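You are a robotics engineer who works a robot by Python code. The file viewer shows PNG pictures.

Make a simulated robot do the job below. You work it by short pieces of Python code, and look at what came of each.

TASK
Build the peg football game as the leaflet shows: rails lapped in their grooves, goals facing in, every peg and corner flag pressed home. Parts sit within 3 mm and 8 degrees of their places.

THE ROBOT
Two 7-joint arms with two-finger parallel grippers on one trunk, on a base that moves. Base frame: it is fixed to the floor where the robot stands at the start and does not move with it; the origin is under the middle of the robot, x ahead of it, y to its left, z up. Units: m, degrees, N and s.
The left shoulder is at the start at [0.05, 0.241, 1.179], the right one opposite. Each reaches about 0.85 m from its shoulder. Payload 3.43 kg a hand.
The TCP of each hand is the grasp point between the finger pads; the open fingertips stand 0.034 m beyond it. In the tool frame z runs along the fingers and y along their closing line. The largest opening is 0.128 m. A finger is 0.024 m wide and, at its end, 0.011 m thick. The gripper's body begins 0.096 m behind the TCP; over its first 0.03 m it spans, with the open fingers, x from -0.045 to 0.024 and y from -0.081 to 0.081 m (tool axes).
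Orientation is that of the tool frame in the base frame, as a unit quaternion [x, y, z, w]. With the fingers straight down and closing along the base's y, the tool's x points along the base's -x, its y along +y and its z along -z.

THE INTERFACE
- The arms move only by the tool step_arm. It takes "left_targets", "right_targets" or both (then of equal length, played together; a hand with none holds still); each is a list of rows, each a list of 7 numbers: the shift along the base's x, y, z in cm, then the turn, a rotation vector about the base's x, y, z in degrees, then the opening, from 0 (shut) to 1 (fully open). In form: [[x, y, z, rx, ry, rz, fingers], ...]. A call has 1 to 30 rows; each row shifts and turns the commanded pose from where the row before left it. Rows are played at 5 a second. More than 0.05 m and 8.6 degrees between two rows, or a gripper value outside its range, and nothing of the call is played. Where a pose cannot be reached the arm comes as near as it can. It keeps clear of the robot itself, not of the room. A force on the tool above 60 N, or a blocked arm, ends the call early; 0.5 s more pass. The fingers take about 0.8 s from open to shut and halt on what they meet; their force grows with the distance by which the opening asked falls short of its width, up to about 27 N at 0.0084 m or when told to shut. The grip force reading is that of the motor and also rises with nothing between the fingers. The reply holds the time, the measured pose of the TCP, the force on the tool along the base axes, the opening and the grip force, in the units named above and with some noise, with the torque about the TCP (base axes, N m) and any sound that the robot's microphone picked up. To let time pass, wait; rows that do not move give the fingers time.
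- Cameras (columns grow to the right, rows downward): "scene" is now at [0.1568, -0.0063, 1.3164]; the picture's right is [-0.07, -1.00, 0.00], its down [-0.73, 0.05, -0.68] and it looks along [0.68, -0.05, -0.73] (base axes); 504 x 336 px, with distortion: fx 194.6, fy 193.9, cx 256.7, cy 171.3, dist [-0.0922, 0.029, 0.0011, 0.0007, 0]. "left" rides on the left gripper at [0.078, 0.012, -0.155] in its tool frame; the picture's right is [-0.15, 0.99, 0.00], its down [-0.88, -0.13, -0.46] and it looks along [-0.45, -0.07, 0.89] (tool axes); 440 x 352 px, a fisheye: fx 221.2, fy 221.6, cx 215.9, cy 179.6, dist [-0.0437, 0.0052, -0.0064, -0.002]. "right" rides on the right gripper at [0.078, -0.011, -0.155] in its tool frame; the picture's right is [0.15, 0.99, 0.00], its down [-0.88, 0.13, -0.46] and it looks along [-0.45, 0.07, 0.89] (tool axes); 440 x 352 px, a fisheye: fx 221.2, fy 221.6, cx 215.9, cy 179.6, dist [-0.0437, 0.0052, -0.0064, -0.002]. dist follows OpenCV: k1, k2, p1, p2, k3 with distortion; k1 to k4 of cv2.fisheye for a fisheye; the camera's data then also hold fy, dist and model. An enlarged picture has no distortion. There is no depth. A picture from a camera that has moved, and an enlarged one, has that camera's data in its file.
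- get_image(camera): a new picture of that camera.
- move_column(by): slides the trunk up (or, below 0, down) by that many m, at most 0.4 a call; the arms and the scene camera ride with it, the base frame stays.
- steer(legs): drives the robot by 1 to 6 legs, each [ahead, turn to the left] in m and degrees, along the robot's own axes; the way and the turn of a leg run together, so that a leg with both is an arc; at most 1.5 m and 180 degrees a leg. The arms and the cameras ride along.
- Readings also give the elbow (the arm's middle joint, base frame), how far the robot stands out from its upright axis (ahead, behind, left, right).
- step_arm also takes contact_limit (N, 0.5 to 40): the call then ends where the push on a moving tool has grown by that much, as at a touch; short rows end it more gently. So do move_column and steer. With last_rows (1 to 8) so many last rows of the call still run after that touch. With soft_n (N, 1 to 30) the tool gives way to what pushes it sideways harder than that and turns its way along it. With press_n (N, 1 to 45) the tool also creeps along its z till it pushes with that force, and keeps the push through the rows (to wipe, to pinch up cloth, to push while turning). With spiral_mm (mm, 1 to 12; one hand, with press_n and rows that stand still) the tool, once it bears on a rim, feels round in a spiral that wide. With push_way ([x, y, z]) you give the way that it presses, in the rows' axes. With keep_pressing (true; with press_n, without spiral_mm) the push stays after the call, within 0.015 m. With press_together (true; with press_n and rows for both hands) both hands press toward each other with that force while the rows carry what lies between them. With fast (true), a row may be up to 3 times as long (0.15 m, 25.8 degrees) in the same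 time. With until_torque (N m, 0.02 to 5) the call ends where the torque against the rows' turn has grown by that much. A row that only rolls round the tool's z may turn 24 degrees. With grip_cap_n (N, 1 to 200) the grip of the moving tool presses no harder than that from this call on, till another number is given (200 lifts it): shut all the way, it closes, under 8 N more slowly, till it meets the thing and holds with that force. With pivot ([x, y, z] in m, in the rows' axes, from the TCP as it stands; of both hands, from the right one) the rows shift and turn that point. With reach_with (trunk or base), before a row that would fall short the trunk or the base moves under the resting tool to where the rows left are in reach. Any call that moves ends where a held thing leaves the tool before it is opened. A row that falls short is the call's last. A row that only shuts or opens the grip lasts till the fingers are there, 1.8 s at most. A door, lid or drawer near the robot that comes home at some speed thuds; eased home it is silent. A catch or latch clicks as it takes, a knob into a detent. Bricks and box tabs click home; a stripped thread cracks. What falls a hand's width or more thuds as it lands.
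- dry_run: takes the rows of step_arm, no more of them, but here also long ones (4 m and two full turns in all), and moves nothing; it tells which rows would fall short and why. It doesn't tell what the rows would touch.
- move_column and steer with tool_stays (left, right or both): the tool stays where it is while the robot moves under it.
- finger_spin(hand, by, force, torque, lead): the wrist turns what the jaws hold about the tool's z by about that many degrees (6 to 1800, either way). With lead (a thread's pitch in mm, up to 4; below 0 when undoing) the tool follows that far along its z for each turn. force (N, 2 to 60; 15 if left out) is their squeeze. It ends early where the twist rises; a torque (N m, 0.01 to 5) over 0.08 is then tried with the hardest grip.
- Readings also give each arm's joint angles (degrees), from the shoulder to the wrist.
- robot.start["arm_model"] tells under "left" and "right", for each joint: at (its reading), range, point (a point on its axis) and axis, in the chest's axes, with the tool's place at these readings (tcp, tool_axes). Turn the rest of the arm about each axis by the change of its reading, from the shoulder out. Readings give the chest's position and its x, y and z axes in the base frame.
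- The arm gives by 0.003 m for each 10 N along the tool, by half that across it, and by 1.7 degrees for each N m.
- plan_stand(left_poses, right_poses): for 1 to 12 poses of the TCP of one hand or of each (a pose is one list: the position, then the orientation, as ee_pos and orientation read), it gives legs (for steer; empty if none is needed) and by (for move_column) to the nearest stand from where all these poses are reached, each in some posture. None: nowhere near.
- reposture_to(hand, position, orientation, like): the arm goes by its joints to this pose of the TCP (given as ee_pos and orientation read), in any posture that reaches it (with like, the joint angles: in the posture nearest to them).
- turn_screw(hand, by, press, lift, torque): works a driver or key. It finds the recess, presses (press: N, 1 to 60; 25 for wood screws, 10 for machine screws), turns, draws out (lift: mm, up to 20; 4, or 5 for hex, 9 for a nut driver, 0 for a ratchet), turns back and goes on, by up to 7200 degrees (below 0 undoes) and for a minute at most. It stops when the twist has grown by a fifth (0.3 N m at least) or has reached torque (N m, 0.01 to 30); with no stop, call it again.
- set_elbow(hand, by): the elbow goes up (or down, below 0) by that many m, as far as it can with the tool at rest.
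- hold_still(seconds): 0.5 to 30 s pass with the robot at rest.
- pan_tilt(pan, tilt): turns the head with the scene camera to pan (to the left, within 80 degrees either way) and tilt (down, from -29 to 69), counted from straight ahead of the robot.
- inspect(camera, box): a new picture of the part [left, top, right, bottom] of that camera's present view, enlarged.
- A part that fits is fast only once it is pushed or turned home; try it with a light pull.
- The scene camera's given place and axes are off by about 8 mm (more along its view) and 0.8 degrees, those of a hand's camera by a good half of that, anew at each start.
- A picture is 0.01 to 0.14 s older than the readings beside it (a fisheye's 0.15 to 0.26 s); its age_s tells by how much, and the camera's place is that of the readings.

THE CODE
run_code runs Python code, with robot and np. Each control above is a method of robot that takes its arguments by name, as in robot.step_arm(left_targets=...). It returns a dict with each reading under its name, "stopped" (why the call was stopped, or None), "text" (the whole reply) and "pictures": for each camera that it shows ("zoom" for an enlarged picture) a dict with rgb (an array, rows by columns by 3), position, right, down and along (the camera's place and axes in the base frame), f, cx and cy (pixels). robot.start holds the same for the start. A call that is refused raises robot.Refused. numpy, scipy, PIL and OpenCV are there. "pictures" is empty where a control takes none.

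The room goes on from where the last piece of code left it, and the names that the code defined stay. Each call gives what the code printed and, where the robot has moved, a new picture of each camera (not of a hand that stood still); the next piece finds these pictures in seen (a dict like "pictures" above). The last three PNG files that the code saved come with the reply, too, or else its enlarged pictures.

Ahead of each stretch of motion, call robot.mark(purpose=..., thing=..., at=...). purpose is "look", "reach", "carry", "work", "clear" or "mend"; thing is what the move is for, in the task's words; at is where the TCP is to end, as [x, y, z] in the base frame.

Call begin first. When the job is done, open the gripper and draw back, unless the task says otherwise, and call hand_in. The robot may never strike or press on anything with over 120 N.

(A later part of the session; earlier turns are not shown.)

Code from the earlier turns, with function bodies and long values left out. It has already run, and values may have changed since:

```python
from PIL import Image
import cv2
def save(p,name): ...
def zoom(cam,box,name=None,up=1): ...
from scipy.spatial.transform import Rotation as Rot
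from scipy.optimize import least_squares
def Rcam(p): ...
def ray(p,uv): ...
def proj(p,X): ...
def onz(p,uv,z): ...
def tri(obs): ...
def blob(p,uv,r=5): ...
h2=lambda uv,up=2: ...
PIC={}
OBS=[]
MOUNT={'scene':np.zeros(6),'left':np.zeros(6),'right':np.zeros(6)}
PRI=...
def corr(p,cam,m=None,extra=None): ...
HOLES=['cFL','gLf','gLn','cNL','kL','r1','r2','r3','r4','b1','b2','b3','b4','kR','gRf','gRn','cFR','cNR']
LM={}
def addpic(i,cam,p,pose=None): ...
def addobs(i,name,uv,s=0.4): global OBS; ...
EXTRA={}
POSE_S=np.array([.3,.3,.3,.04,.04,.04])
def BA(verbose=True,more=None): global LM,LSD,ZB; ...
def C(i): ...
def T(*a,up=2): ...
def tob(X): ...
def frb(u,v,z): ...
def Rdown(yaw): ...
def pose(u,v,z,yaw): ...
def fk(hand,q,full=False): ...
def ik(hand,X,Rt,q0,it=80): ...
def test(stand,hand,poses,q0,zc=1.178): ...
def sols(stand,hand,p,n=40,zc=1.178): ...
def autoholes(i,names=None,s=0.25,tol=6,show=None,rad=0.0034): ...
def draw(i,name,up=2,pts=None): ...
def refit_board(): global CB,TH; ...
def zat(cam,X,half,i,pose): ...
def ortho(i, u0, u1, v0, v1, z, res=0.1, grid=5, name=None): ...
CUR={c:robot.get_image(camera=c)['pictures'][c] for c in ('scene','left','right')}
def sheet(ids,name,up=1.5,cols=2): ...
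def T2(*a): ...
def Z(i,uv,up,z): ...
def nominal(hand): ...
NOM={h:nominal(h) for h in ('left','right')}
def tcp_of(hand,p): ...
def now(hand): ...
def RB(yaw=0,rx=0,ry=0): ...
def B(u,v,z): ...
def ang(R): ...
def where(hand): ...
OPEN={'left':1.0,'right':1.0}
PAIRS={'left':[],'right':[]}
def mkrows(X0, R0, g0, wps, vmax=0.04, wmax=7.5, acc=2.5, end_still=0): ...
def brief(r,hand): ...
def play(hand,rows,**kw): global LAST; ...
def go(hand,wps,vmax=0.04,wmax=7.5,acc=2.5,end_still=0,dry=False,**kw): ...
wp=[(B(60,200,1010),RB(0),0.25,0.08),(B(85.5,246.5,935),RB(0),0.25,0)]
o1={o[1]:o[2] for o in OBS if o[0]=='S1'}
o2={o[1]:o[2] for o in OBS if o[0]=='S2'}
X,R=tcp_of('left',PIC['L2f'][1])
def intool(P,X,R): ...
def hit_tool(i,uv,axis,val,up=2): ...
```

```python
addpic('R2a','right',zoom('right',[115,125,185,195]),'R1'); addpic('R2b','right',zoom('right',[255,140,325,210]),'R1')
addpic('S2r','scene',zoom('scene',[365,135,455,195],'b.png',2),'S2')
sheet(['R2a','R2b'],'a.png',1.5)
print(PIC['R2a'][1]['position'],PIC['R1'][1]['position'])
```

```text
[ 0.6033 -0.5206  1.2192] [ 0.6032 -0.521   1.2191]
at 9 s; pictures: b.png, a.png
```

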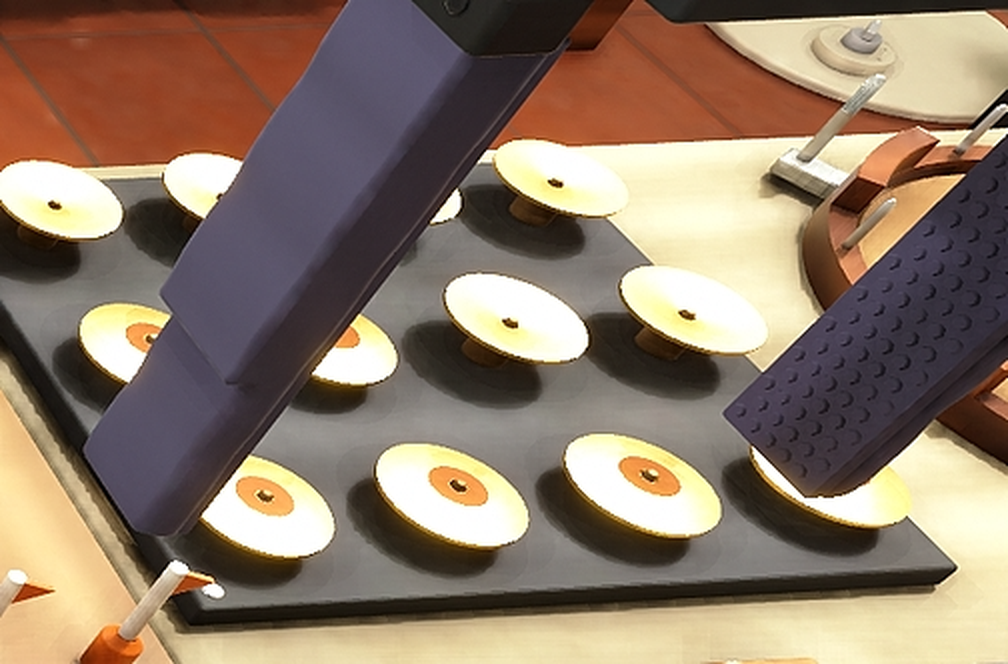

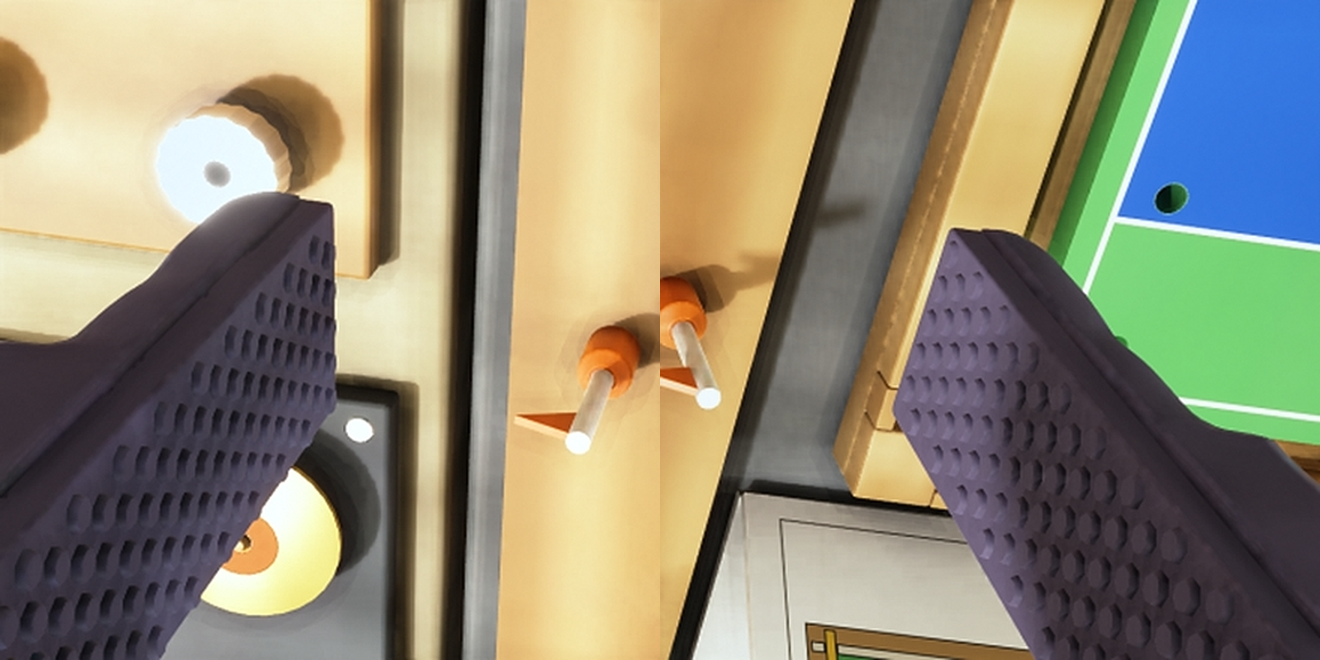

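```python
FOBS=[]  # (pic id, hand pic id, opening mm, sx, sy, uv)
def fobs(i,j,op,sx,sy,uv,up=2,s=1.0): FOBS.append((i,j,op,sx,sy,h2(uv,up),s))
PIC['R2a']=('right',PIC['R2a'][1],'R2');PIC['R2b']=('right',PIC['R2b'][1],'R2')
fobs('R2a','R2a',128,1,-1,(332,204),1.5,1.5);fobs('R2a','R2a',128,-1,-1,(335,410),1.5,2.5);fobs('R2b','R2a',128,1,1,(292,230),1.5,1.5);fobs('R2b','R2a',128,-1,1,(233,408),1.5,2.5)
fobs('S2r','R2a',128,-1,-1,(724,414),2,1.5);fobs('S2r','R2a',128,1,-1,(806,497),2,1.5)
fobs('L2f','L2f',32,1,-1,(208,292));fobs('L2f','L2f',32,1,1,(578,237));fobs('L2f','L2f',32,-1,-1,(257,498),2,2.5);fobs('S2f','L2f',32,1,1,(481,565),2,1.5);fobs('S2f','L2f',32,-1,1,(508,484),2,2)
fobs('L0','L0',128,1,-1,(190,150));fobs('L0','L0',128,-1,-1,(230,270),2,2);fobs('L1lf','L1lf',128,1,1,(636,163));fobs('L1lf','L1lf',128,-1,1,(636,255),2,2);fobs('L1lf','L1lf',128,1,-1,(58,247))
FIN=np.array([12,3,34.,0])
def BA(verbose=True,more=None,show=6):
    global LM,ZB,FIN,LSD
    names=sorted({o[1] for o in OBS})
    cnt={n:len({PIC[o[0]][2] for o in OBS if o[1]==n}) for n in names}
    names=[n for n in names if cnt[n]>1 or n in HOLES]
    obs=[o for o in OBS if o[1] in names]
    poses=sorted({PIC[o[0]][2] for o in obs}); cams=['scene','left','right']
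    for n in names:
        if n not in LM: LM[n]=tri([(corr(PIC[o[0]][1],PIC[o[0]][0]),o[2]) for o in obs if o[1]==n])[0]
    x0=np.r_[np.concatenate([MOUNT[c] for c in cams]),np.concatenate([EXTRA.get(k,np.zeros(6)) for k in poses]),np.concatenate([LM[n]*1000 for n in names]),FIN]
    byp={}
    for o in obs: byp.setdefault(o[0],[]).append(o)
    TC={j:tcp_of(PIC[j][0],PIC[j][1]) for j in {o[1] for o in FOBS}}
    def unpack(x):
        M={c:x[6*i:6*i+6] for i,c in enumerate(cams)}; E={k:x[18+6*i:24+6*i] for i,k in enumerate(poses)}
        b=18+6*len(poses); L={n:x[b+3*i:b+3*i+3]/1000 for i,n in enumerate(names)}; return M,E,L,x[-4:]
    def f(x,det=False):
        M,E,L,F=unpack(x); r=[];D={};fe=[]
        for i,oo in byp.items():
            cam,p,k=PIC[i]; q=corr(p,cam,M[cam],E[k])
            e=proj(q,[L[o[1]] for o in oo])-np.array([o[2] for o in oo]); D[i]=(oo,e)
            r.append((e/np.array([o[3] for o in oo])[:,None]).ravel())
        Q={}
        for i,j,op,sx,sy,uv,s in FOBS:
            cam,p,k=PIC[i]; X,R=TC[j]
            if i not in Q: Q[i]=corr(p,cam,M[cam])
            e=proj(Q[i],X+R.apply(np.array([sx*F[0]+F[3],sy*(op/2+F[1]),F[2]])/1000))[0]-uv; r.append(e/s); fe.append(e)
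        if det: return D,np.array(fe)
        r+= [M[c]/(1.3*PRI[c]) for c in cams]+[E[k]/POSE_S for k in poses]+[(F-[12,3,34,0])/[1,3,0.7,0.7]]
        zs=np.array([L[n][2] for n in names if n in HOLES]); r.append((zs-zs.mean())*1000/0.05)
        if more: r.append(np.array(more(M,L)))
        return np.concatenate(r)
    s=least_squares(f,x0,loss='soft_l1',f_scale=2.5,x_scale='jac',max_nfev=15)
    M,E,L,FIN=unpack(s.x); MOUNT.update(M);EXTRA.update(E);LM.update(L)
    ZB=np.mean([L[n][2] for n in names if n in HOLES])
    sd=np.sqrt(np.diag(np.linalg.inv(s.jac.T@s.jac))); Ms,Es,LSD,Fs=unpack(sd)
    if verbose:
        for c in cams: print(c,M[c].round(2),'+-',Ms[c].round(2))
        D,fe=f(s.x,True)
        for i,(oo,e) in list(D.items())[-show:]:
            n=np.linalg.norm(e,axis=1); print(i,len(oo),'rms %.2f'%np.sqrt((n**2).mean()),'worst',oo[n.argmax()][1],'%.2f'%n.max(),E[PIC[i][2]].round(2))
        print('ZB',ZB,'sd',LSD['r3']*1000,'FIN',FIN.round(2),Fs.round(2),'finger res',np.linalg.norm(fe,axis=1).round(1))
BA(); refit_board()
def rails_again():
  for n,i,a,j,b in (('W1ntl','S1Wn',(420,310),'L1Wn',(181,303)),('W1ntr','S1Wn',(452,308),'L1Wn',(160,305)),('W1nbr','S1Wn',(510,343),'L1Wn',(125,315)),('W2ntl','S1Wn',(233,322),'L1Wn',(281,286)),('W2ntr','S1Wn',(267,321),'L1Wn',(260,289))):
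    print(n,*T2((i,a,1.5),(j,b,1.25)))
rails_again()
print('W1 far',*T2(('S2f',(749,101),2),('Sa',(626,3),2)), [Z('S2f',(749,101),2,z) for z in (0.864,0.866,0.868)])
print([Z('L2f',uv,2,ZB+0.021) for uv in ((335,0),(433,0),(495,880),(570,880))]); print(where('left'))
for k in ('cFL','cNR','kL'): print(tob(LM[k])*1000)
```

```text
scene [ -0.31   3.49 -21.71  -0.27   0.19  -0.07] +- [0.86 1.01 0.95 0.08 0.08 0.04]
left [ 4.13  5.54  3.53 -0.2  -0.05  0.21] +- [0.24 0.73 0.99 0.06 0.04 0.05]
right [-0.94 -1.34 -0.28  0.04 -0.21  0.37] +- [0.37 0.79 1.02 0.1  0.08 0.06]
S1 17 rms 0.07 worst cNR 0.12 [ 0.25 -0.19 -0.01  0.03  0.04 -0.02]
L1 17 rms 0.09 worst gLn 0.17 [-0.02  0.04  0.32 -0.02  0.   -0.03]
R1 13 rms 0.29 worst gRn 0.53 [ 0.5   0.39  0.15 -0.05  0.02  0.  ]
L2 13 rms 0.10 worst cNR 0.26 [-0.26 -0.1   0.03  0.03 -0.04  0.05]
L2b 16 rms 0.10 worst cNL 0.15 [-0.26 -0.1   0.03  0.03 -0.04  0.05]
S2 18 rms 0.08 worst cNR 0.14 [ 0.25 -0.19  0.01  0.02  0.05 -0.01]
ZB 0.8462156769777986 sd [0.7876 0.265  0.9719] FIN [11.98  3.38 34.03  0.2 ] [0.15 0.22 0.69 0.68] finger res [1.7 4.5 0.4 2.2 3.  3.  2.9 1.8 1.8 2.2 1.  2.7 2.2 1.6 2.9 0.3]
CB [ 0.6483 -0.1684] TH 6.373577822775519 ZB 0.8462156769777986
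W1ntl [-99.9 252.  865.9] [0.6 0.6]
W1ntr [-100.5  242.1  866.9] [0.3 0.3]
W1nbr [-100.   241.6  832. ] [0.5 0.5]
W2ntl [-100.   299.6  867.4] [0.5 0.5]
W2ntr [-100.2  290.6  866.6] [0. 0.]
W1 far [267.8 249.8 870.2] [0.4 0.4] [array([275.1, 253.4, 864. ]), array([272.9, 252.4, 866. ]), array([270.7, 251.3, 868. ])]
[array([ 51.3, 241.3, 867.2]), array([ 53.1, 252.5, 867.2]), array([178.7, 241.7, 867.2]), array([180.4, 252.6, 867.2])]
(array([ 86.08, 245.63, 933.79]), array([-0.19,  0.12, -0.13]))
[ 72.3772 141.5639 846.2128]
[ -72.2996 -141.4473  846.1898]
[  0.0061 112.4474 846.2235]
at 9 s; pictures: none, as the robot has not moved
```

```python
import builtins
def brief(r,hand):
    X,R=now(hand); PAIRS[hand].append((R.inv().apply(np.array(r[hand+'_ee_pos'])-X),(R.inv()*Rot.from_quat(r[hand+'_orientation'])).as_rotvec()))
    extra=[l for l in r['text'].split('\n') if not l.startswith(('left_','right_','trunk','robot x','stands','chest','head','time_s','left joints','right joints'))]
    print(hand,'t',r['time_s'],(tob(X)*1000).round(2),ang(R),'F',r[hand+'_wrist_force'],'T',r[hand+'_wrist_torque'],'open',r[hand+'_opening'],'grip',r[hand+'_finger_force'],'q',np.round(r[hand+'_joint angles']).astype(int).tolist(),'| stop:',r['stopped'],extra)
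def grab(hand,P,R,g=0.0,vmax=0.02,**kw):
    X,R0=now(hand); rows=mkrows(X,R0,OPEN[hand],[(P,R,OPEN[hand],0)],vmax=vmax,acc=2)
    rows+=[[0,0,0,0,0,0,OPEN[hand]],[0,0,0,0,0,0,g]]
    return play(hand,rows,**kw)
r=grab('left',B(85.5,246.9,880),RB(0))
addpic('tmp','scene',zoom('scene',[115,165,199,221],'a.png',2))
```

```text
left t 11.3 [ 84.86 245.22 881.53] [-0.13  0.14  0.31] F [-0.4, 0.0, -0.3] T [-0.03, -0.02, 0.02] open 0.0096 grip 26.7 q [88, 47, -99, 100, -93, 80, -128] | stop: None []
at 11 s; pictures: scene, left, a.png
```

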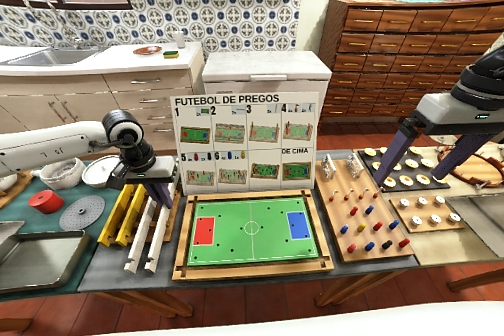

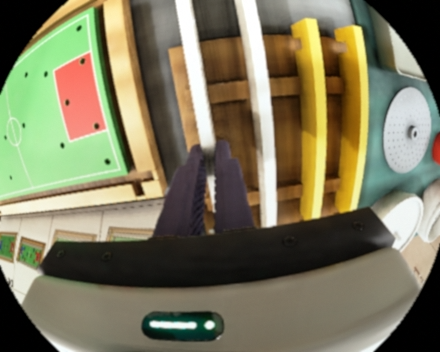

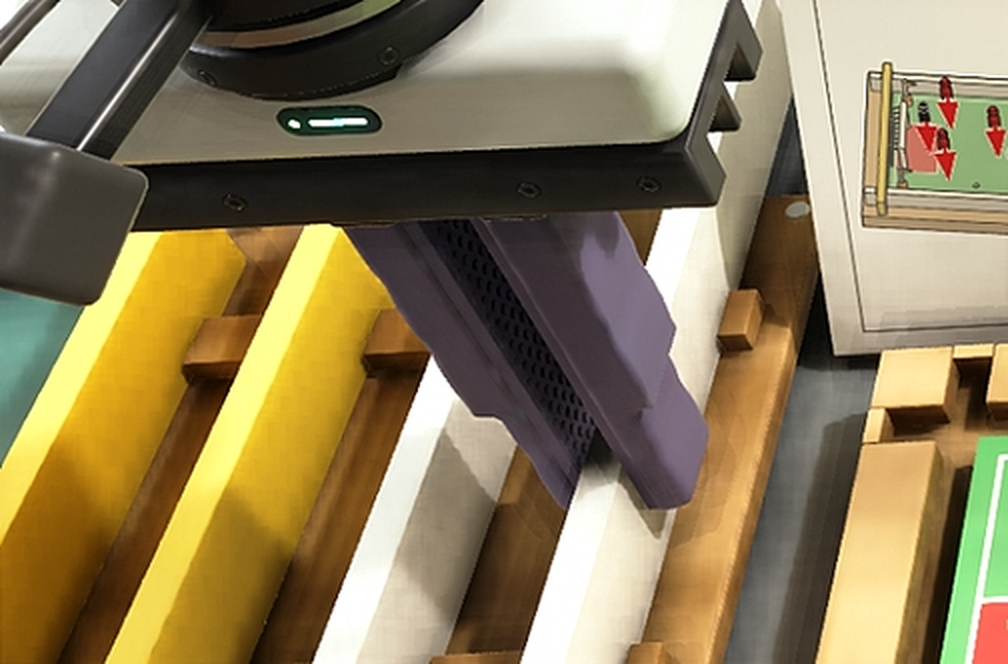

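```python
CMD={}
CMD['left']=(B(85.27,245.4,881.2),RB(0)); CMD['right']=now('right')
def integ(X,R,rows):
    out=[]
    for r in rows: X=X+np.array(r[:3])/100; R=Rot.from_rotvec(np.radians(r[3:6]))*R; out.append((X,R))
    return out
def play(hand,rows,**kw):
    global LAST
    for k in range(0,len(rows),30):
        r=robot.step_arm(**{hand+'_targets':rows[k:k+30]},**kw); LAST=r
        if r['stopped']: break
    OPEN[hand]=rows[-1][6]; brief(r,hand)
    c=integ(*CMD[hand],rows)[-1]; m=now(hand)
    if r['stopped'] or 'press_n' in kw or 'soft_n' in kw or np.linalg.norm(c[0]-m[0])>0.004: CMD[hand]=m; print('  (command re-read)')
    else: CMD[hand]=c; print('  meas-cmd',((tob(m[0])-tob(c[0]))*1000).round(2),(ang(m[1])-ang(c[1])).round(2))
    return r
def go(hand,wps,vmax=0.04,wmax=7.5,acc=2.5,end_still=0,dry=False,**kw):
    X,R=CMD[hand]; rows=mkrows(X,R,OPEN[hand],wps,vmax,wmax,acc,end_still)
    if dry:
        print(len(rows),'rows',robot.dry_run(**{hand+'_targets':rows[:30]})['text']); return rows
    return play(hand,rows,**kw)
def leaf_clear(hand,rows,pts):
    best=1e9
    for X,R in integ(*CMD[hand],rows):
        P=tob(X+R.apply(pts))*1000; a=np.array([131,830.]); d=np.array([154,258.]); t=np.clip((P[:,[0,2]]-a)@d/(d@d),0,1)
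        e=np.hypot(np.linalg.norm(P[:,[0,2]]-a-t[:,None]*d,axis=1),np.maximum(np.abs(P[:,1])-212,0)); best=min(best,e.min())
    return best
railpts=lambda h:np.array([[x,y,z] for x in np.linspace(-h,h,60) for y in (-.005,.005) for z in (0.014,0.05)])
bodypts=np.array([[x,y,z] for x in (-.045,0,.03) for y in np.linspace(-.085,.085,7) for z in (-.096,-.13,-.17)]+[[0.1,y,z] for y in (-.035,.035) for z in (-.14,-.18)])
wp=[(B(85,246,940),RB(0),0,0.012,0.02),(B(25,232,945),RB(40),0,0.04),(B(60,50,935),RB(88),0,0.04),(B(95.2,0,918),RB(90),0,0.012,0.03),(B(95.2,0,901.5),RB(90),0,0,0.01)]
rows=go('left',wp,dry=True); print(leaf_clear('left',rows,railpts(.186)),leaf_clear('left',rows,bodypts)); print(np.array(rows).round(2))
```

```text
20 rows every row is in reach
28.470958294017752 43.60355824907534
[[-0.    0.    0.4   0.    0.    0.    0.  ]
 [-0.01  0.01  1.19  0.    0.    0.    0.  ]
 [-0.01  0.02  1.98  0.    0.    0.    0.  ]
 [-0.27 -0.07  2.01  0.    0.    1.76  0.  ]
 [-1.08 -0.38  0.42  0.    0.    7.42  0.  ]
 [-1.08 -0.38  0.09  0.    0.    7.42  0.  ]
 [-1.05 -0.42  0.09  0.    0.    7.42  0.  ]
 [-0.85 -0.66  0.06  0.    0.    7.42  0.  ]
 [-0.54 -1.03  0.02  0.    0.    7.42  0.  ]
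 [-0.07 -1.61 -0.04  0.    0.    7.42  0.  ]
 [ 0.68 -2.52 -0.13  0.    0.    7.42  0.  ]
 [ 0.85 -2.73 -0.15  0.    0.    7.42  0.  ]
 [ 0.85 -2.73 -0.15  0.    0.    7.42  0.  ]
 [ 0.85 -2.73 -0.15  0.    0.    7.42  0.  ]
 [ 1.05 -2.93 -0.24  0.    0.    7.42  0.  ]
 [ 1.65 -2.92 -0.57  0.    0.    4.99  0.  ]
 [ 1.88 -2.21 -0.78  0.    0.    1.26  0.  ]
 [ 0.85 -0.97 -1.22  0.    0.    0.42  0.  ]
 [ 0.    0.   -0.59  0.    0.    0.    0.  ]
 [ 0.    0.   -0.2   0.    0.    0.    0.  ]]
at 11 s; pictures: scene
```

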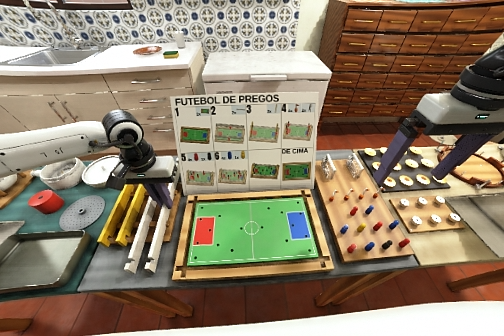

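```python
def RA(yaw,lu,lv): return RB(yaw,rx=lv,ry=-lu)
print(ang(RA(0.09,-0.12,0.13)))
CMD['left']=(CMD['left'][0],RA(0.09,-0.12,0.13))
addpic('L3','left',zoom('left',[35,15,120,150]),'L3'); print(autoholes('L3'))
robot.mark(purpose='carry',thing='first white side rail, to the far groove',at=list(B(95.2,0,886)))
r=go('left',wp,end_still=1)
```

```text
[ 0.09 -0.12  0.13]
{'gLf': array([-2.2,  0.6]), 'gLn': array([-3.1, -0.3]), 'cNL': array([-3.7, -1.1]), 'kL': array([-3. ,  0.3]), 'r1': array([-2.4,  0.9]), 'r2': array([-3.8, -0.1]), 'r3': array([-3.6,  0.7]), 'b1': array([-4.7, -0.2]), 'b2': array([-4.1,  0.9]), 'kR': array([-4.9,  1.1])}
left t 15.6 [ 93.64   0.12 902.26] [89.89 -0.25  0.01] F [0.6, -0.6, -0.5] T [0.02, -0.02, -0.02] open 0.0095 grip 26.7 q [91, 8, -98, 78, -88, 83, -20] | stop: None []
  meas-cmd [-1.56  0.12  0.76] [-0.11 -0.25  0.01]
at 16 s; pictures: scene, left, 085_zoom.png
```

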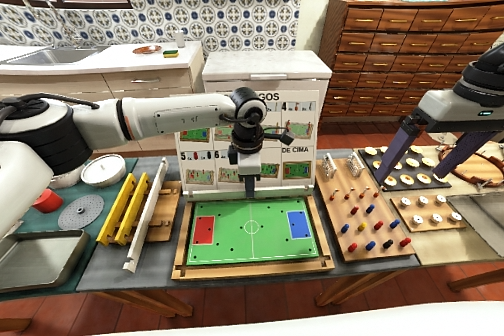

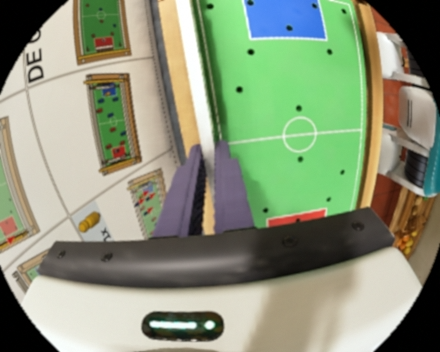

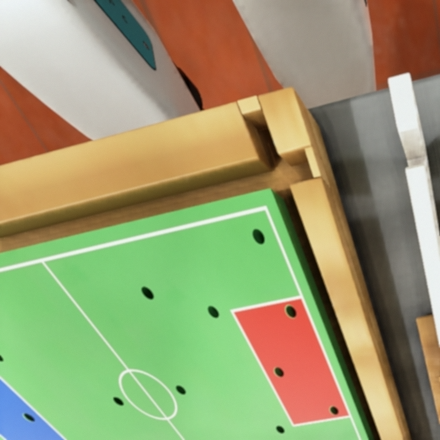

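```python
CUR['scene']=robot.get_image(camera='scene')['pictures']['scene']
addpic('L4','left',zoom('left',[225,15,365,155]),'L4'); print(autoholes('L4',tol=14))
addpic('L4b','left',zoom('left',[245,95,365,215]),'L4'); print(autoholes('L4b',tol=14))
addpic('S4','scene',zoom('scene',[168,185,338,285]),'S4'); print(autoholes('S4'))
BA(show=7); refit_board()
now('right')
zat('scene',B(95,170,860),28,'S4L','S4'); zat('scene',B(95,-170,860),28,'S4R','S4'); zat('right',B(95,-170,860),36,'R4R','R4')
sheet(['S4L','S4R'],'a.png',1.5); sheet(['R4R'],'b.png',2,1)
```

```text
{'r4': array([-1.1, -3.7]), 'b2': array([-1. , -3.9]), 'b3': array([-1.3, -4. ]), 'b4': array([-1. , -4.8]), 'kR': array([-1.2, -4.5]), 'gRf': array([-1.3, -4.8]), 'gRn': array([-1.3, -5.4]), 'cNR': array([-0.9, -6.2])}
{'r1': array([-0.8, -4.2]), 'r2': array([-0.9, -4.4]), 'r3': array([-1.2, -5.2]), 'b1': array([-0.9, -5. ]), 'b2': array([-1.6, -6.3])}
{'gLn': array([-0.9,  0.6]), 'cNL': array([-0.7,  0.6]), 'kL': array([-0.8,  0.5]), 'r1': array([-0.8,  0.5]), 'r2': array([-0.7,  0.6]), 'r3': array([-0.7,  0.6]), 'r4': array([-0.7,  0.4]), 'b1': array([-0.7,  0.6]), 'b2': array([-0.7,  0.6]), 'b3': array([-0.7,  0.4]), 'b4': array([-0.7,  0.7]), 'kR': array([-0.7,  0.5]), 'gRf': array([-0.7,  0.4]), 'gRn': array([-0.7,  0.6]), 'cNR': array([-0.6,  0.7])}
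scene [  0.35   2.82 -20.57  -0.29   0.17  -0.05] +- [0.77 0.88 0.76 0.07 0.07 0.04]
left [ 4.05  6.25  4.49 -0.18 -0.04  0.28] +- [0.21 0.52 0.85 0.04 0.03 0.04]
right [-1.   -0.65  0.55  0.06 -0.23  0.39] +- [0.37 0.63 0.92 0.1  0.08 0.06]
L2 13 rms 0.11 worst cNR 0.30 [-0.61 -0.02 -0.16  0.04 -0.06  0.01]
L2b 16 rms 0.10 worst gRn 0.17 [-0.61 -0.02 -0.16  0.04 -0.06  0.01]
S2 18 rms 0.09 worst b2 0.17 [ 0.22 -0.1   0.01  0.01  0.04 -0.  ]
L3 10 rms 0.12 worst cNL 0.20 [ 0.37 -0.5   0.88  0.01  0.04  0.06]
L4 8 rms 0.11 worst kR 0.15 [-0.09  0.7  -0.43 -0.02 -0.01  0.02]
L4b 5 rms 0.12 worst b2 0.19 [-0.09  0.7  -0.43 -0.02 -0.01  0.02]
S4 15 rms 0.10 worst gRf 0.16 [ 0.19 -0.11  0.08  0.02  0.04 -0.  ]
ZB 0.8460240454390092 sd [0.2887 0.2288 0.9446] FIN [11.92  3.22 34.04 -0.53] [0.15 0.22 0.69 0.38] finger res [1.7 4.6 0.4 2.  2.9 2.7 3.9 1.6 2.6 3.5 2.4 2.5 2.  2.1 2.8 0.2]
CB [ 0.649  -0.1686] TH 6.338427207607074 ZB 0.8460240454390092
at 16 s; pictures: a.png, b.png
```

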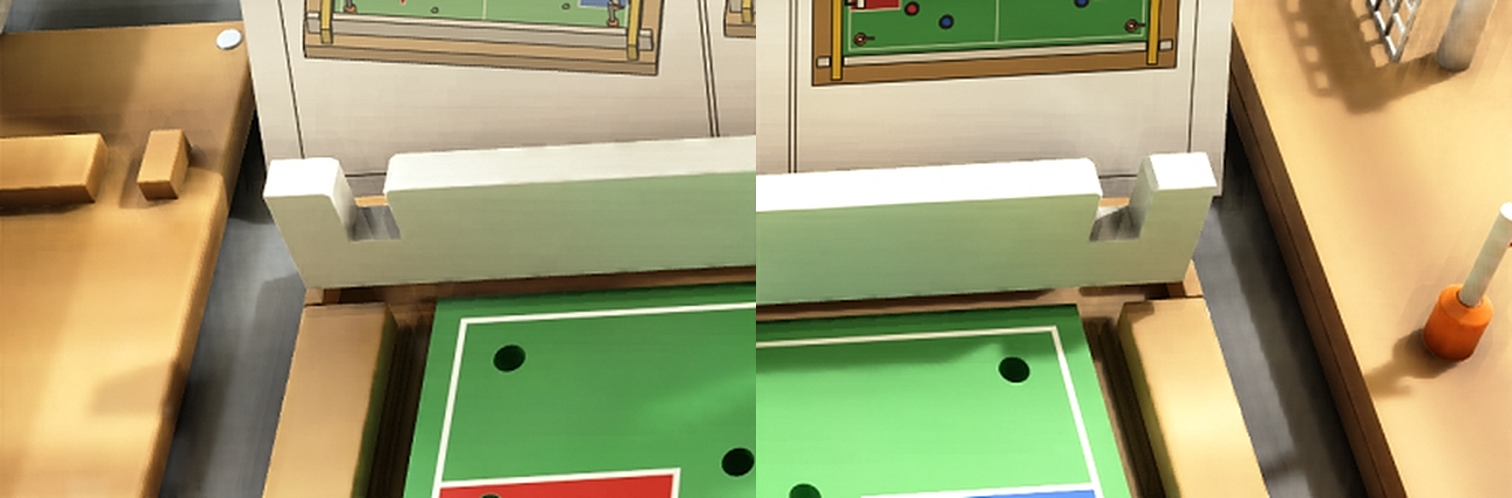

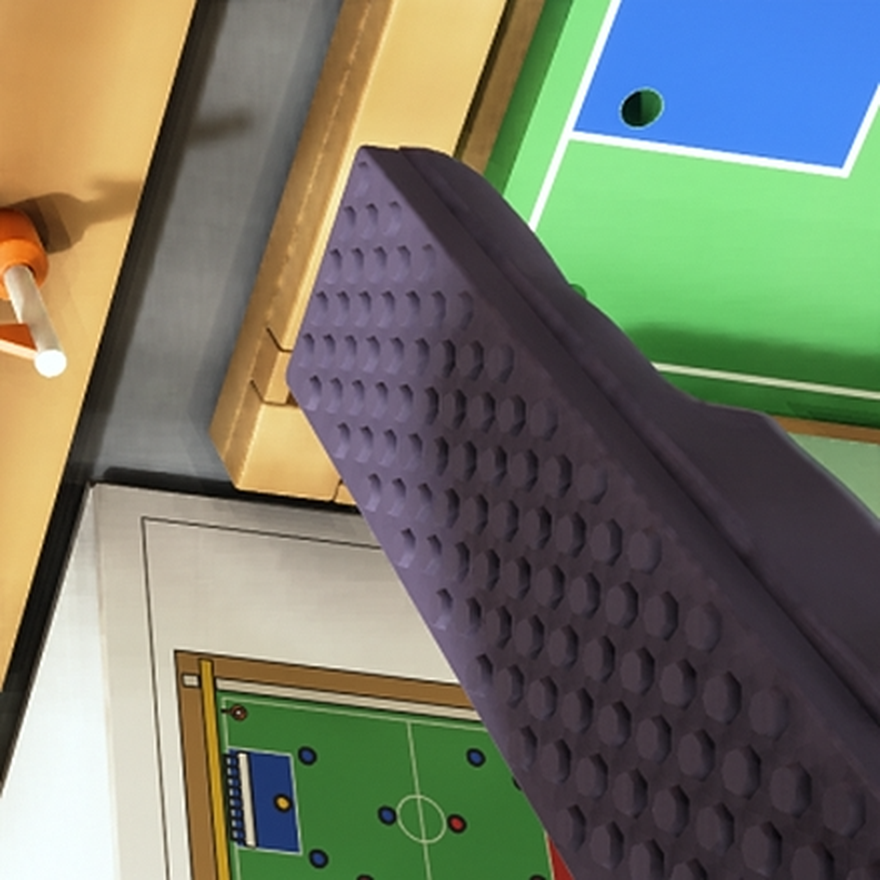

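```python
POSE_S=np.array([.6,.6,.6,.05,.05,.05])
BA(show=4); refit_board()
addpic('L4r','left',zoom('left',[165,0,245,80]),'L4'); addpic('L4s','left',zoom('left',[170,85,250,165]),'L4')
sheet(['L4r','L4s'],'a.png',1.5)
def U(i,uv,up,val,ax=0):
    q=C(i); o=tob(q['position'])*1000; d=tob(q['position']+ray(q,h2(uv,up))[0])*1000-o; return (o+d*(val-o[ax])/d[ax]).round(2)
print(where('left'))
for uf in (88.5,):
  print([U('S4L',uv,1.5,uf) for uv in ((265,197),(305,288))],U('S4L',(271,160),1.5,uf+10))
  print([U('S4R',uv,1.5,uf) for uv in ((460,186),(429,281))],U('S4R',(452,153),1.5,uf+10))
print([Z('S4L',uv,1.5,ZB) for uv in ((322,304),(438,299),(303,305))],[Z('S4R',uv,1.5,ZB) for uv in ((429,298),(321,303),(446,297))])
```

```text
scene [ -0.05   2.38 -21.05  -0.33   0.15  -0.05] +- [0.95 0.96 0.79 0.08 0.08 0.04]
left [ 4.29  6.5   3.82 -0.15 -0.07  0.26] +- [0.23 0.6  0.91 0.05 0.04 0.05]
right [-1.08 -0.71 -0.1   0.01 -0.22  0.35] +- [0.41 0.73 0.95 0.12 0.09 0.07]
L3 10 rms 0.09 worst cNL 0.14 [ 0.33 -0.79  1.23  0.01  0.03  0.05]
L4 8 rms 0.10 worst kR 0.14 [ 0.01  1.11 -0.35 -0.03 -0.02  0.01]
L4b 5 rms 0.10 worst b2 0.16 [ 0.01  1.11 -0.35 -0.03 -0.02  0.01]
S4 15 rms 0.09 worst gRf 0.14 [ 0.53 -0.33  0.05  0.02  0.04 -0.  ]
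ZB 0.8467032245931976 sd [0.4465 0.3084 1.0168] FIN [11.96  3.41 34.05 -0.63] [0.15 0.22 0.69 0.49] finger res [1.2 4.5 0.3 2.2 2.3 2.4 2.8 1.5 2.1 2.  1.  2.7 2.1 1.8 2.7 0.3]
CB [ 0.6488 -0.1684] TH 6.3417494238105006 ZB 0.8467032245931976
(array([ 93.13,   0.29, 902.26]), array([89.93, -0.25,  0.01]))
[array([ 88.5 , 186.83, 889.66]), array([ 88.5 , 187.43, 854.82])] [ 98.5  187.41 889.74]
[array([  88.5 , -183.5 ,  890.12]), array([  88.5 , -184.11,  854.48])] [  98.5  -184.58  889.29]
[array([ 89.5, 185.9, 846.7]), array([ 89.1, 159.5, 846.7]), array([ 89.5, 190.2, 846.7])] [array([  89.1, -185.9,  846.7]), array([  89.4, -160.3,  846.7]), array([  89.1, -190. ,  846.7])]
at 16 s; pictures: a.png
```

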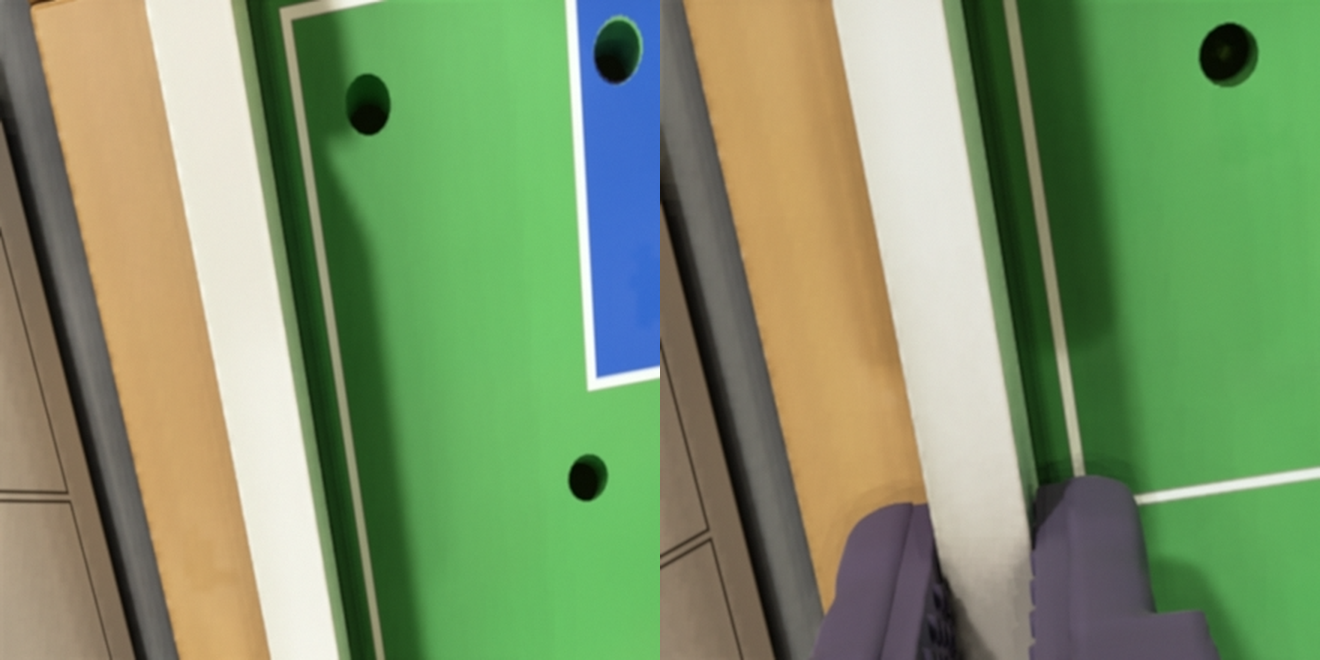

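```python
from scipy.ndimage import map_coordinates,gaussian_filter
def edge_pts(i,P0,P1,w=5,n=14,sig=0.8,minc=3):
    q=C(i); im=gaussian_filter(PIC[i][1]['rgb'].astype(float),(sig,sig,0)); H,W=im.shape[:2]
    ts=np.linspace(0,1,400); uv=proj(q,P0+ts[:,None]*(P1-P0)); ok=(uv[:,0]>w+3)&(uv[:,0]<W-w-4)&(uv[:,1]>w+3)&(uv[:,1]<H-w-4)
    uv=uv[ok]
    if len(uv)<10: return np.zeros((0,2))
    d=uv[-1]-uv[0]; d/=np.linalg.norm(d); nn=np.array([-d[1],d[0]]); out=[]; s=np.arange(-w,w+.01,.25)
    for c in uv[np.linspace(0,len(uv)-1,n).astype(int)]:
        P=c+s[:,None,None]*nn+np.arange(-2,3)[None,:,None]*d
        pr=np.stack([map_coordinates(im[...,k],[P[...,1],P[...,0]],order=1).mean(1) for k in range(3)],1)
        g=np.linalg.norm(np.gradient(pr,axis=0),axis=1)*4; j=g.argmax()
        if g[j]<minc or j<2 or j>len(s)-3: continue
        m=np.clip(g-0.6*g[j],0,None)*(np.abs(s-s[j])<2.5); out.append(c+nn*(m@s)/m.sum())
    return np.array(out).reshape(-1,2)
def railpt(x,a,b,c):
    # x: u,v,ztop,yaw,pitch,roll,L,W,H ; a along (-1..1), b across (-1..1), c 0 top..1 bottom
    R=Rot.from_euler('ZYX',[x[3],x[4],x[5]],degrees=True); p=R.apply([a*x[6]/2,b*x[7]/2,-c*x[8]])+x[:3]; return B(*p)
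def fitrail(x0,edges,prior,show=None,ws=(7,3.5),sg=0.5):
    x=np.array(x0,float)
    for w in ws:
        M=[(i,A,Bq,edge_pts(i,railpt(x,*A),railpt(x,*Bq),w)) for i,A,Bq in edges]; Q={i:C(i) for i,_,_ in edges}
        def f(x,det=False):
            r=[]
            for i,A,Bq,pts in M:
                if not len(pts): r.append(np.zeros(0)); continue
                q=Q[i]; n=np.cross(railpt(x,*A)-q['position'],railpt(x,*Bq)-q['position']); n/=np.linalg.norm(n)
                dd=ray(q,pts); r.append((dd@n)/(dd@q['along'])*q['f']/sg/np.sqrt(len(pts)/3))
            return r if det else np.concatenate(r+[(x-x0)/prior])
        s=least_squares(f,x,loss='soft_l1',f_scale=0.7); x=s.x
    print('rail',x.round(2),'+-',np.sqrt(np.diag(np.linalg.inv(s.jac.T@s.jac))).round(2))
    print('  res',[(len(r),round(float(np.median(r)*sg*np.sqrt(len(r)/3)),1)) if len(r) else None for r in f(x,True)])
    if show:
        ims=[]
        for i in dict.fromkeys(e[0] for e in edges):
            im=cv2.resize(PIC[i][1]['rgb'],None,fx=1.5,fy=1.5,interpolation=cv2.INTER_CUBIC)
            for j,A,Bq,pts in M:
                if j==i:
                    for c in (pts+.5)*1.5-.5: cv2.circle(im,(int(round(c[0])),int(round(c[1]))),1,(255,0,0),-1)
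            c=np.zeros((660,756,3),np.uint8); c[:im.shape[0],:im.shape[1]]=im; ims.append(c)
        if len(ims)%2: ims.append(ims[0]*0)
        Image.fromarray(np.vstack([np.hstack(ims[k:k+2]) for k in range(0,len(ims),2)])).save(show)
    return x
# yaw 90: a=+1 is the left end, b=+1 the near face
def wedges(SL,SR,Ls):
    E=[(SL,(1,1,.1),(1,1,.9)),(SL,(.82,1,1),(.55,1,1)),(SL,(.82,1,0),(.55,1,0)),(SL,(.82,-1,0),(.55,-1,0)),
       (SR,(-1,1,.1),(-1,1,.9)),(SR,(-.82,1,1),(-.55,1,1)),(SR,(-.82,1,0),(-.55,1,0)),(SR,(-.82,-1,0),(-.55,-1,0))]
    for l in Ls: E+=[(l,(-.8,-1,0),(-.12,-1,0)),(l,(-.8,1,0),(-.12,1,0))]
    return E
x1=fitrail([93.2,1.6,889.7,90,0,0,371,10,35.5],wedges('S4L','S4R',['L4r','L4s']),np.array([3,3,3,1,1,.3,2,.5,1]),'a.png')
```

```text
rail [ 93.15   1.77 890.3   89.99   0.04   0.03 370.45  10.    35.3 ] +- [0.06 0.13 0.12 0.05 0.07 0.28 0.21 0.05 0.27]
  res [(14, -0.1), (14, -0.0), (14, -0.2), (14, 0.2), (14, 0.0), (14, 0.0), (14, -0.0), (14, -0.0), (14, 0.1), (14, -0.1), (14, 0.0), (14, -0.1)]
at 16 s; pictures: a.png
```

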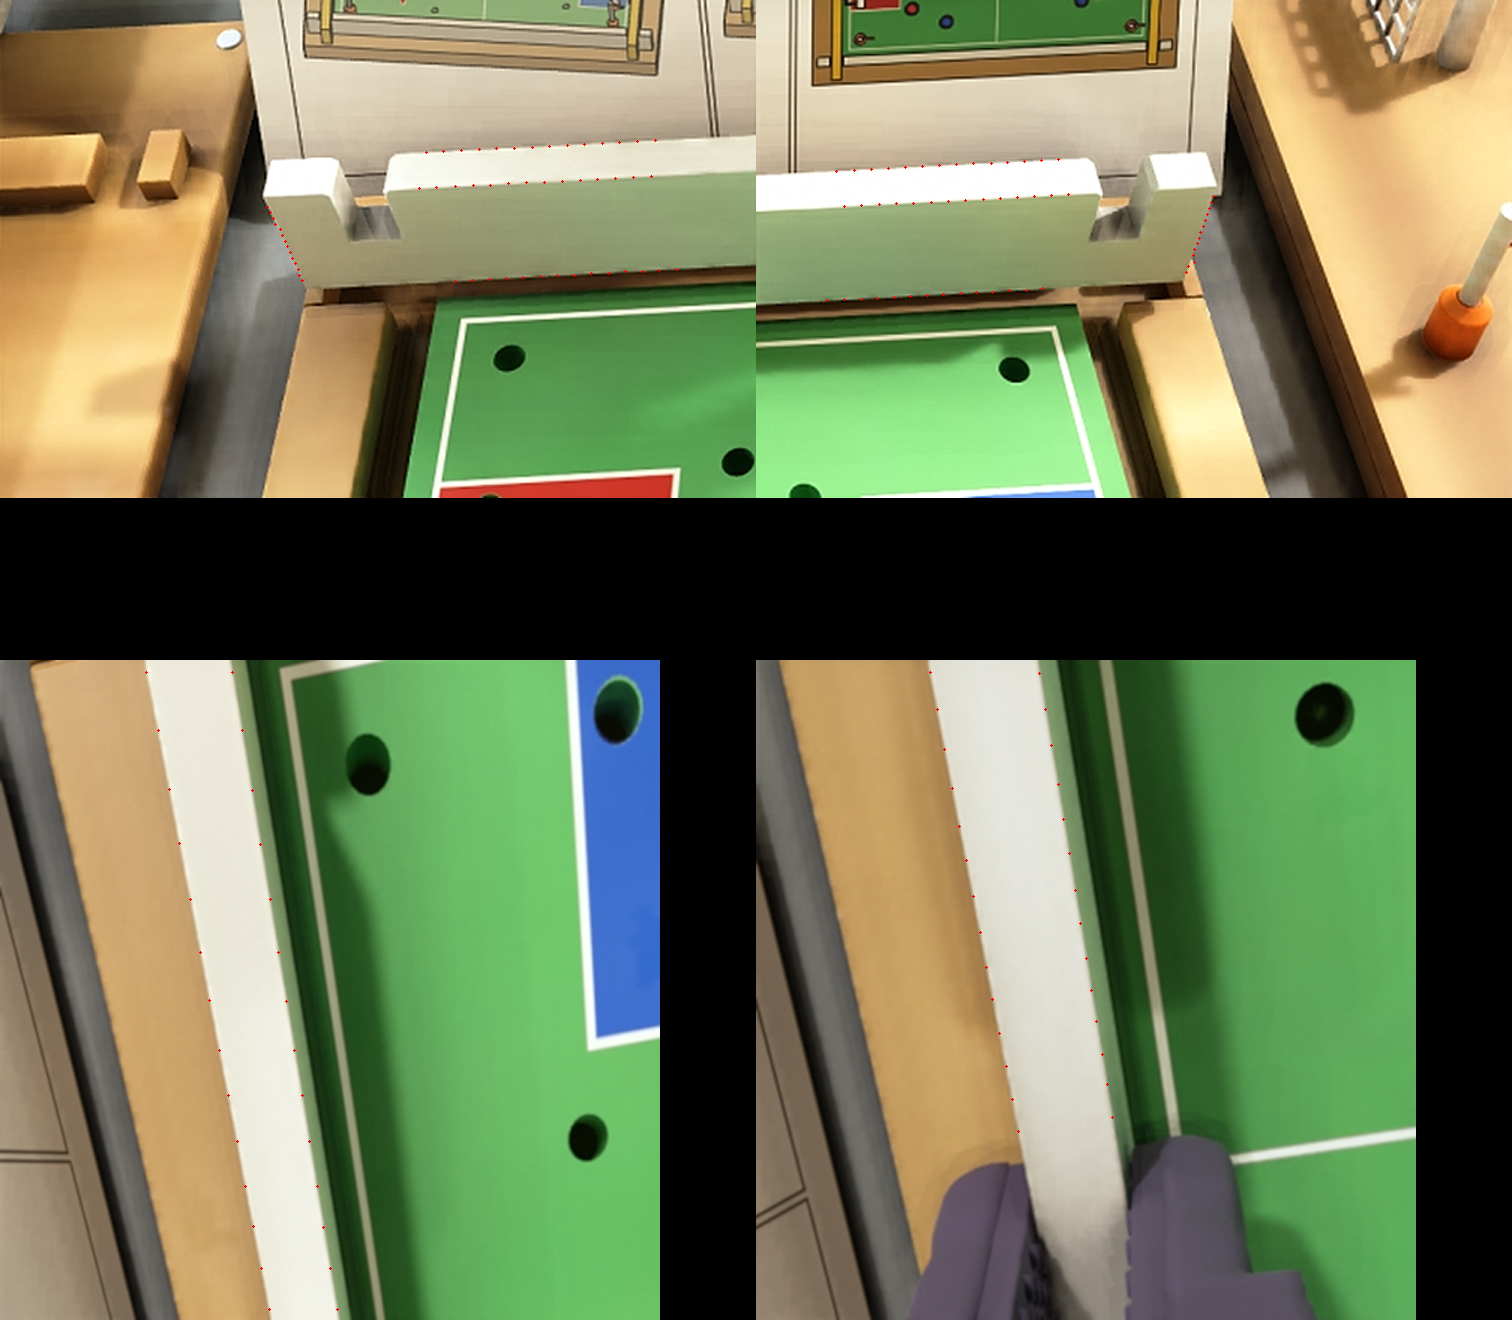

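```python
def dB(du,dv,dz): return (B(du,dv,dz)-B(0,0,0))
def nudge(hand,du,dv,dz,dyaw=0,n=2,still=2,rx=0,ry=0,g=None,**kw):
    d=dB(du,dv,dz)*100/n; rv=(np.array([0,0,dyaw])+dB(rx,ry,0)*1000)/n; g=OPEN[hand] if g is None else g
    return play(hand,[[*map(float,d),*map(float,rv),g]]*n+[[0,0,0,0,0,0,g]]*still,**kw)
def pnp(pose,ids,verbose=True):
    # the picture's own pose error, from the board's holes
    obs=[o for o in OBS if o[0] in ids and o[1] in LM]
    def f(e): return np.concatenate([(proj(corr(PIC[o[0]][1],PIC[o[0]][0],None,e),LM[o[1]])[0]-o[2])/o[3] for o in obs]+[e/POSE_S])
    s=least_squares(f,np.zeros(6),loss='soft_l1',f_scale=2); EXTRA[pose]=s.x
    if verbose: print(pose,len(obs),'extra',s.x.round(2),'rms',np.sqrt((f(s.x)[:-6]**2).mean()).round(2))
NP=[10]
def lookW(u,z,boxes=([225,15,365,155],[245,95,365,215]),ends=None):
    NP[0]+=1; k=NP[0]; S,L='S%d'%k,'L%d'%k
    CUR['scene']=robot.get_image(camera='scene')['pictures']['scene']
    addpic(S,'scene',zoom('scene',[168,185,338,285]),S); autoholes(S); pnp(S,[S])
    ids=[]
    for j,b in enumerate(boxes): addpic(L+'h%d'%j,'left',zoom('left',b),L); autoholes(L+'h%d'%j,tol=12); ids.append(L+'h%d'%j)
    pnp(L,ids)
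    ends=ends or (B(u,170,z),B(u,-170,z))
    zat('scene',ends[0],28,S+'L',S); zat('scene',ends[1],28,S+'R',S)
    addpic(L+'r','left',zoom('left',[165,0,245,80]),L); addpic(L+'s','left',zoom('left',[170,85,250,165]),L)
    return S+'L',S+'R',[L+'r',L+'s']
r=nudge('left',1.9,-1.8,-6.8)
ids=lookW(95,858); x1=fitrail([95,0,883.5,90,0,0,370.45,10,35.3],wedges(*ids),np.array([3,3,3,1,1,.3,.3,.2,.3]))
sheet(ids[:2],'a.png')
```

```text
left t 16.5 [ 97.23  -1.17 895.22] [89.88 -0.22  0.05] F [0.2, -0.1, -0.4] T [-0.02, 0.0, 0.04] open 0.0095 grip 27.6 q [90, 7, -98, 77, -88, 82, -21] | stop: None []
  meas-cmd [0.65 0.46 0.52] [-0.15 -0.22  0.05]
S11 15 extra [ 0.57 -0.3   0.03  0.01  0.04 -0.  ] rms 0.24
L11 12 extra [ 1.42  0.3   1.31 -0.03  0.02  0.01] rms 0.3
rail [ 95.66   0.57 882.84  89.94  -0.12   0.36 370.55   9.96  35.91] +- [0.06 0.13 0.13 0.05 0.07 0.51 0.21 0.05 0.53]
  res [(13, -0.0), (14, -1.0), (14, 0.2), (14, 0.4), (13, -0.0), (14, -2.2), (14, 0.2), (14, 0.5), (14, 0.1), (14, 0.1), (14, -0.1), (14, 0.0)]
at 17 s; pictures: scene, left, a.png
```

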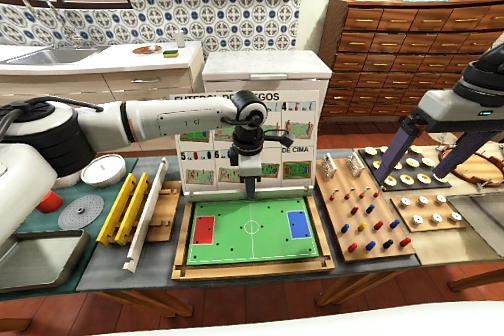

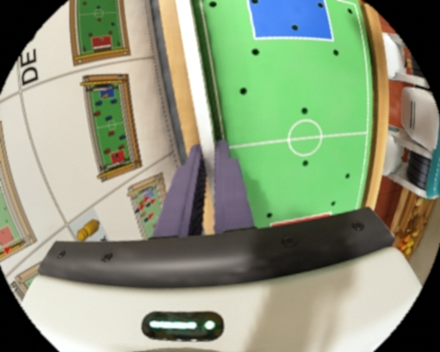

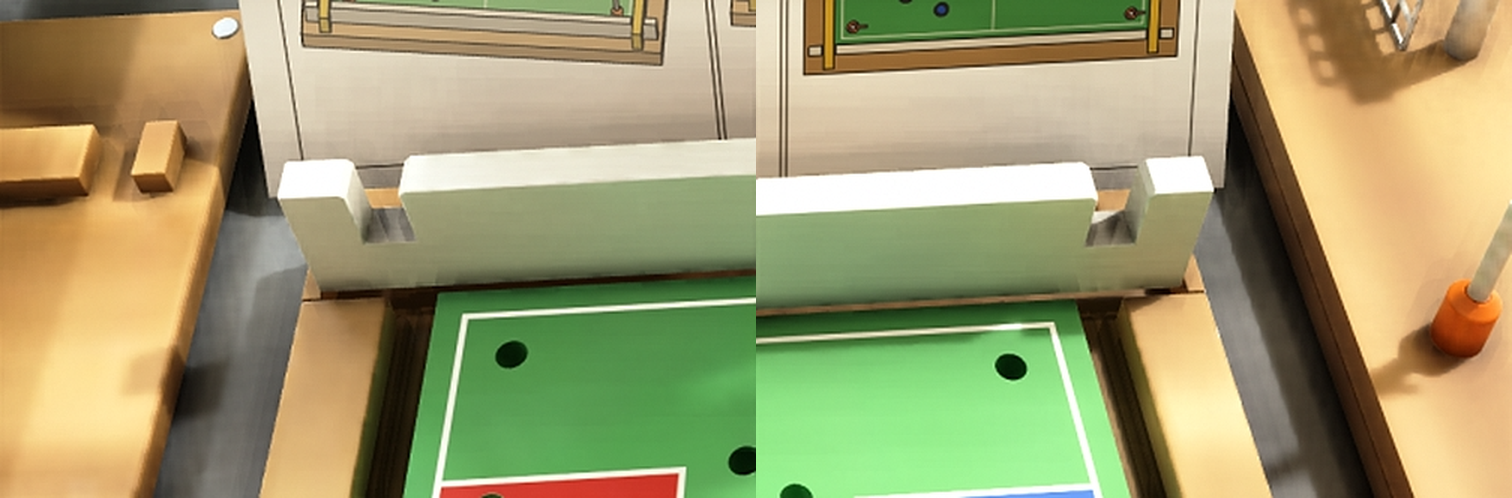

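```python
def trueTCP(hand,i):
    q=C(i); t,Rn=NOM[hand]; m=MOUNT[hand]
    Rc=Rcam(q)@Rot.from_rotvec(np.radians(m[3:])).as_matrix().T; pos=q['position']-Rc@m[:3]/1000; Rt=Rc@Rn.T
    return pos-Rt@t,Rot.from_matrix(Rt)
for i in ('L2','L3','L4','L11r'): X,R=trueTCP('left',i); print(i,(tob(X)*1000).round(2),ang(R))
print('cmd',tob(CMD['left'][0])*1000)
rows=[[*map(float,dB(-0.5,-0.5,0)*100),0,0,0.03,0]]+[[0,0,-0.2,0,0,0,0]]*7
r=play('left',rows,contact_limit=5)
ids=lookW(95,855); sheet(ids[:2],'a.png')
```

```text
L2 [ 85.09 245.04 933.7 ] [-0.2   0.07 -0.15]
L3 [ 84.09 245.83 880.06] [-0.12  0.13  0.36]
L4 [ 93.3    1.17 903.11] [89.91 -0.24  0.03]
L11r [ 95.91  -0.03 894.22] [89.87 -0.23  0.08]
cmd [ 96.5821  -1.6355 894.7   ]
left t 18.8 [ 95.6   -0.27 885.23] [89.81 -0.25  0.13] F [-0.1, 0.2, 0.7] T [0.06, -0.03, -0.01] open 0.0095 grip 26.9 q [89, 7, -99, 77, -89, 81, -20] | stop: stopped in row 8 (left hand): the force on the tool changed by as much as was asked; the commanded pose now lies on the row's line, as far along as the tool got ["stopped in row 8 (left hand): the force on the tool changed by as much as was asked; the commanded pose now lies on the row's line, as far along as the tool got"]
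  (command re-read)
S12 15 extra [ 0.55 -0.29  0.02  0.01  0.04 -0.  ] rms 0.24
L12 10 extra [ 0.1  -1.03  1.28  0.03 -0.02 -0.04] rms 0.42
at 19 s; pictures: scene, left, a.png
```

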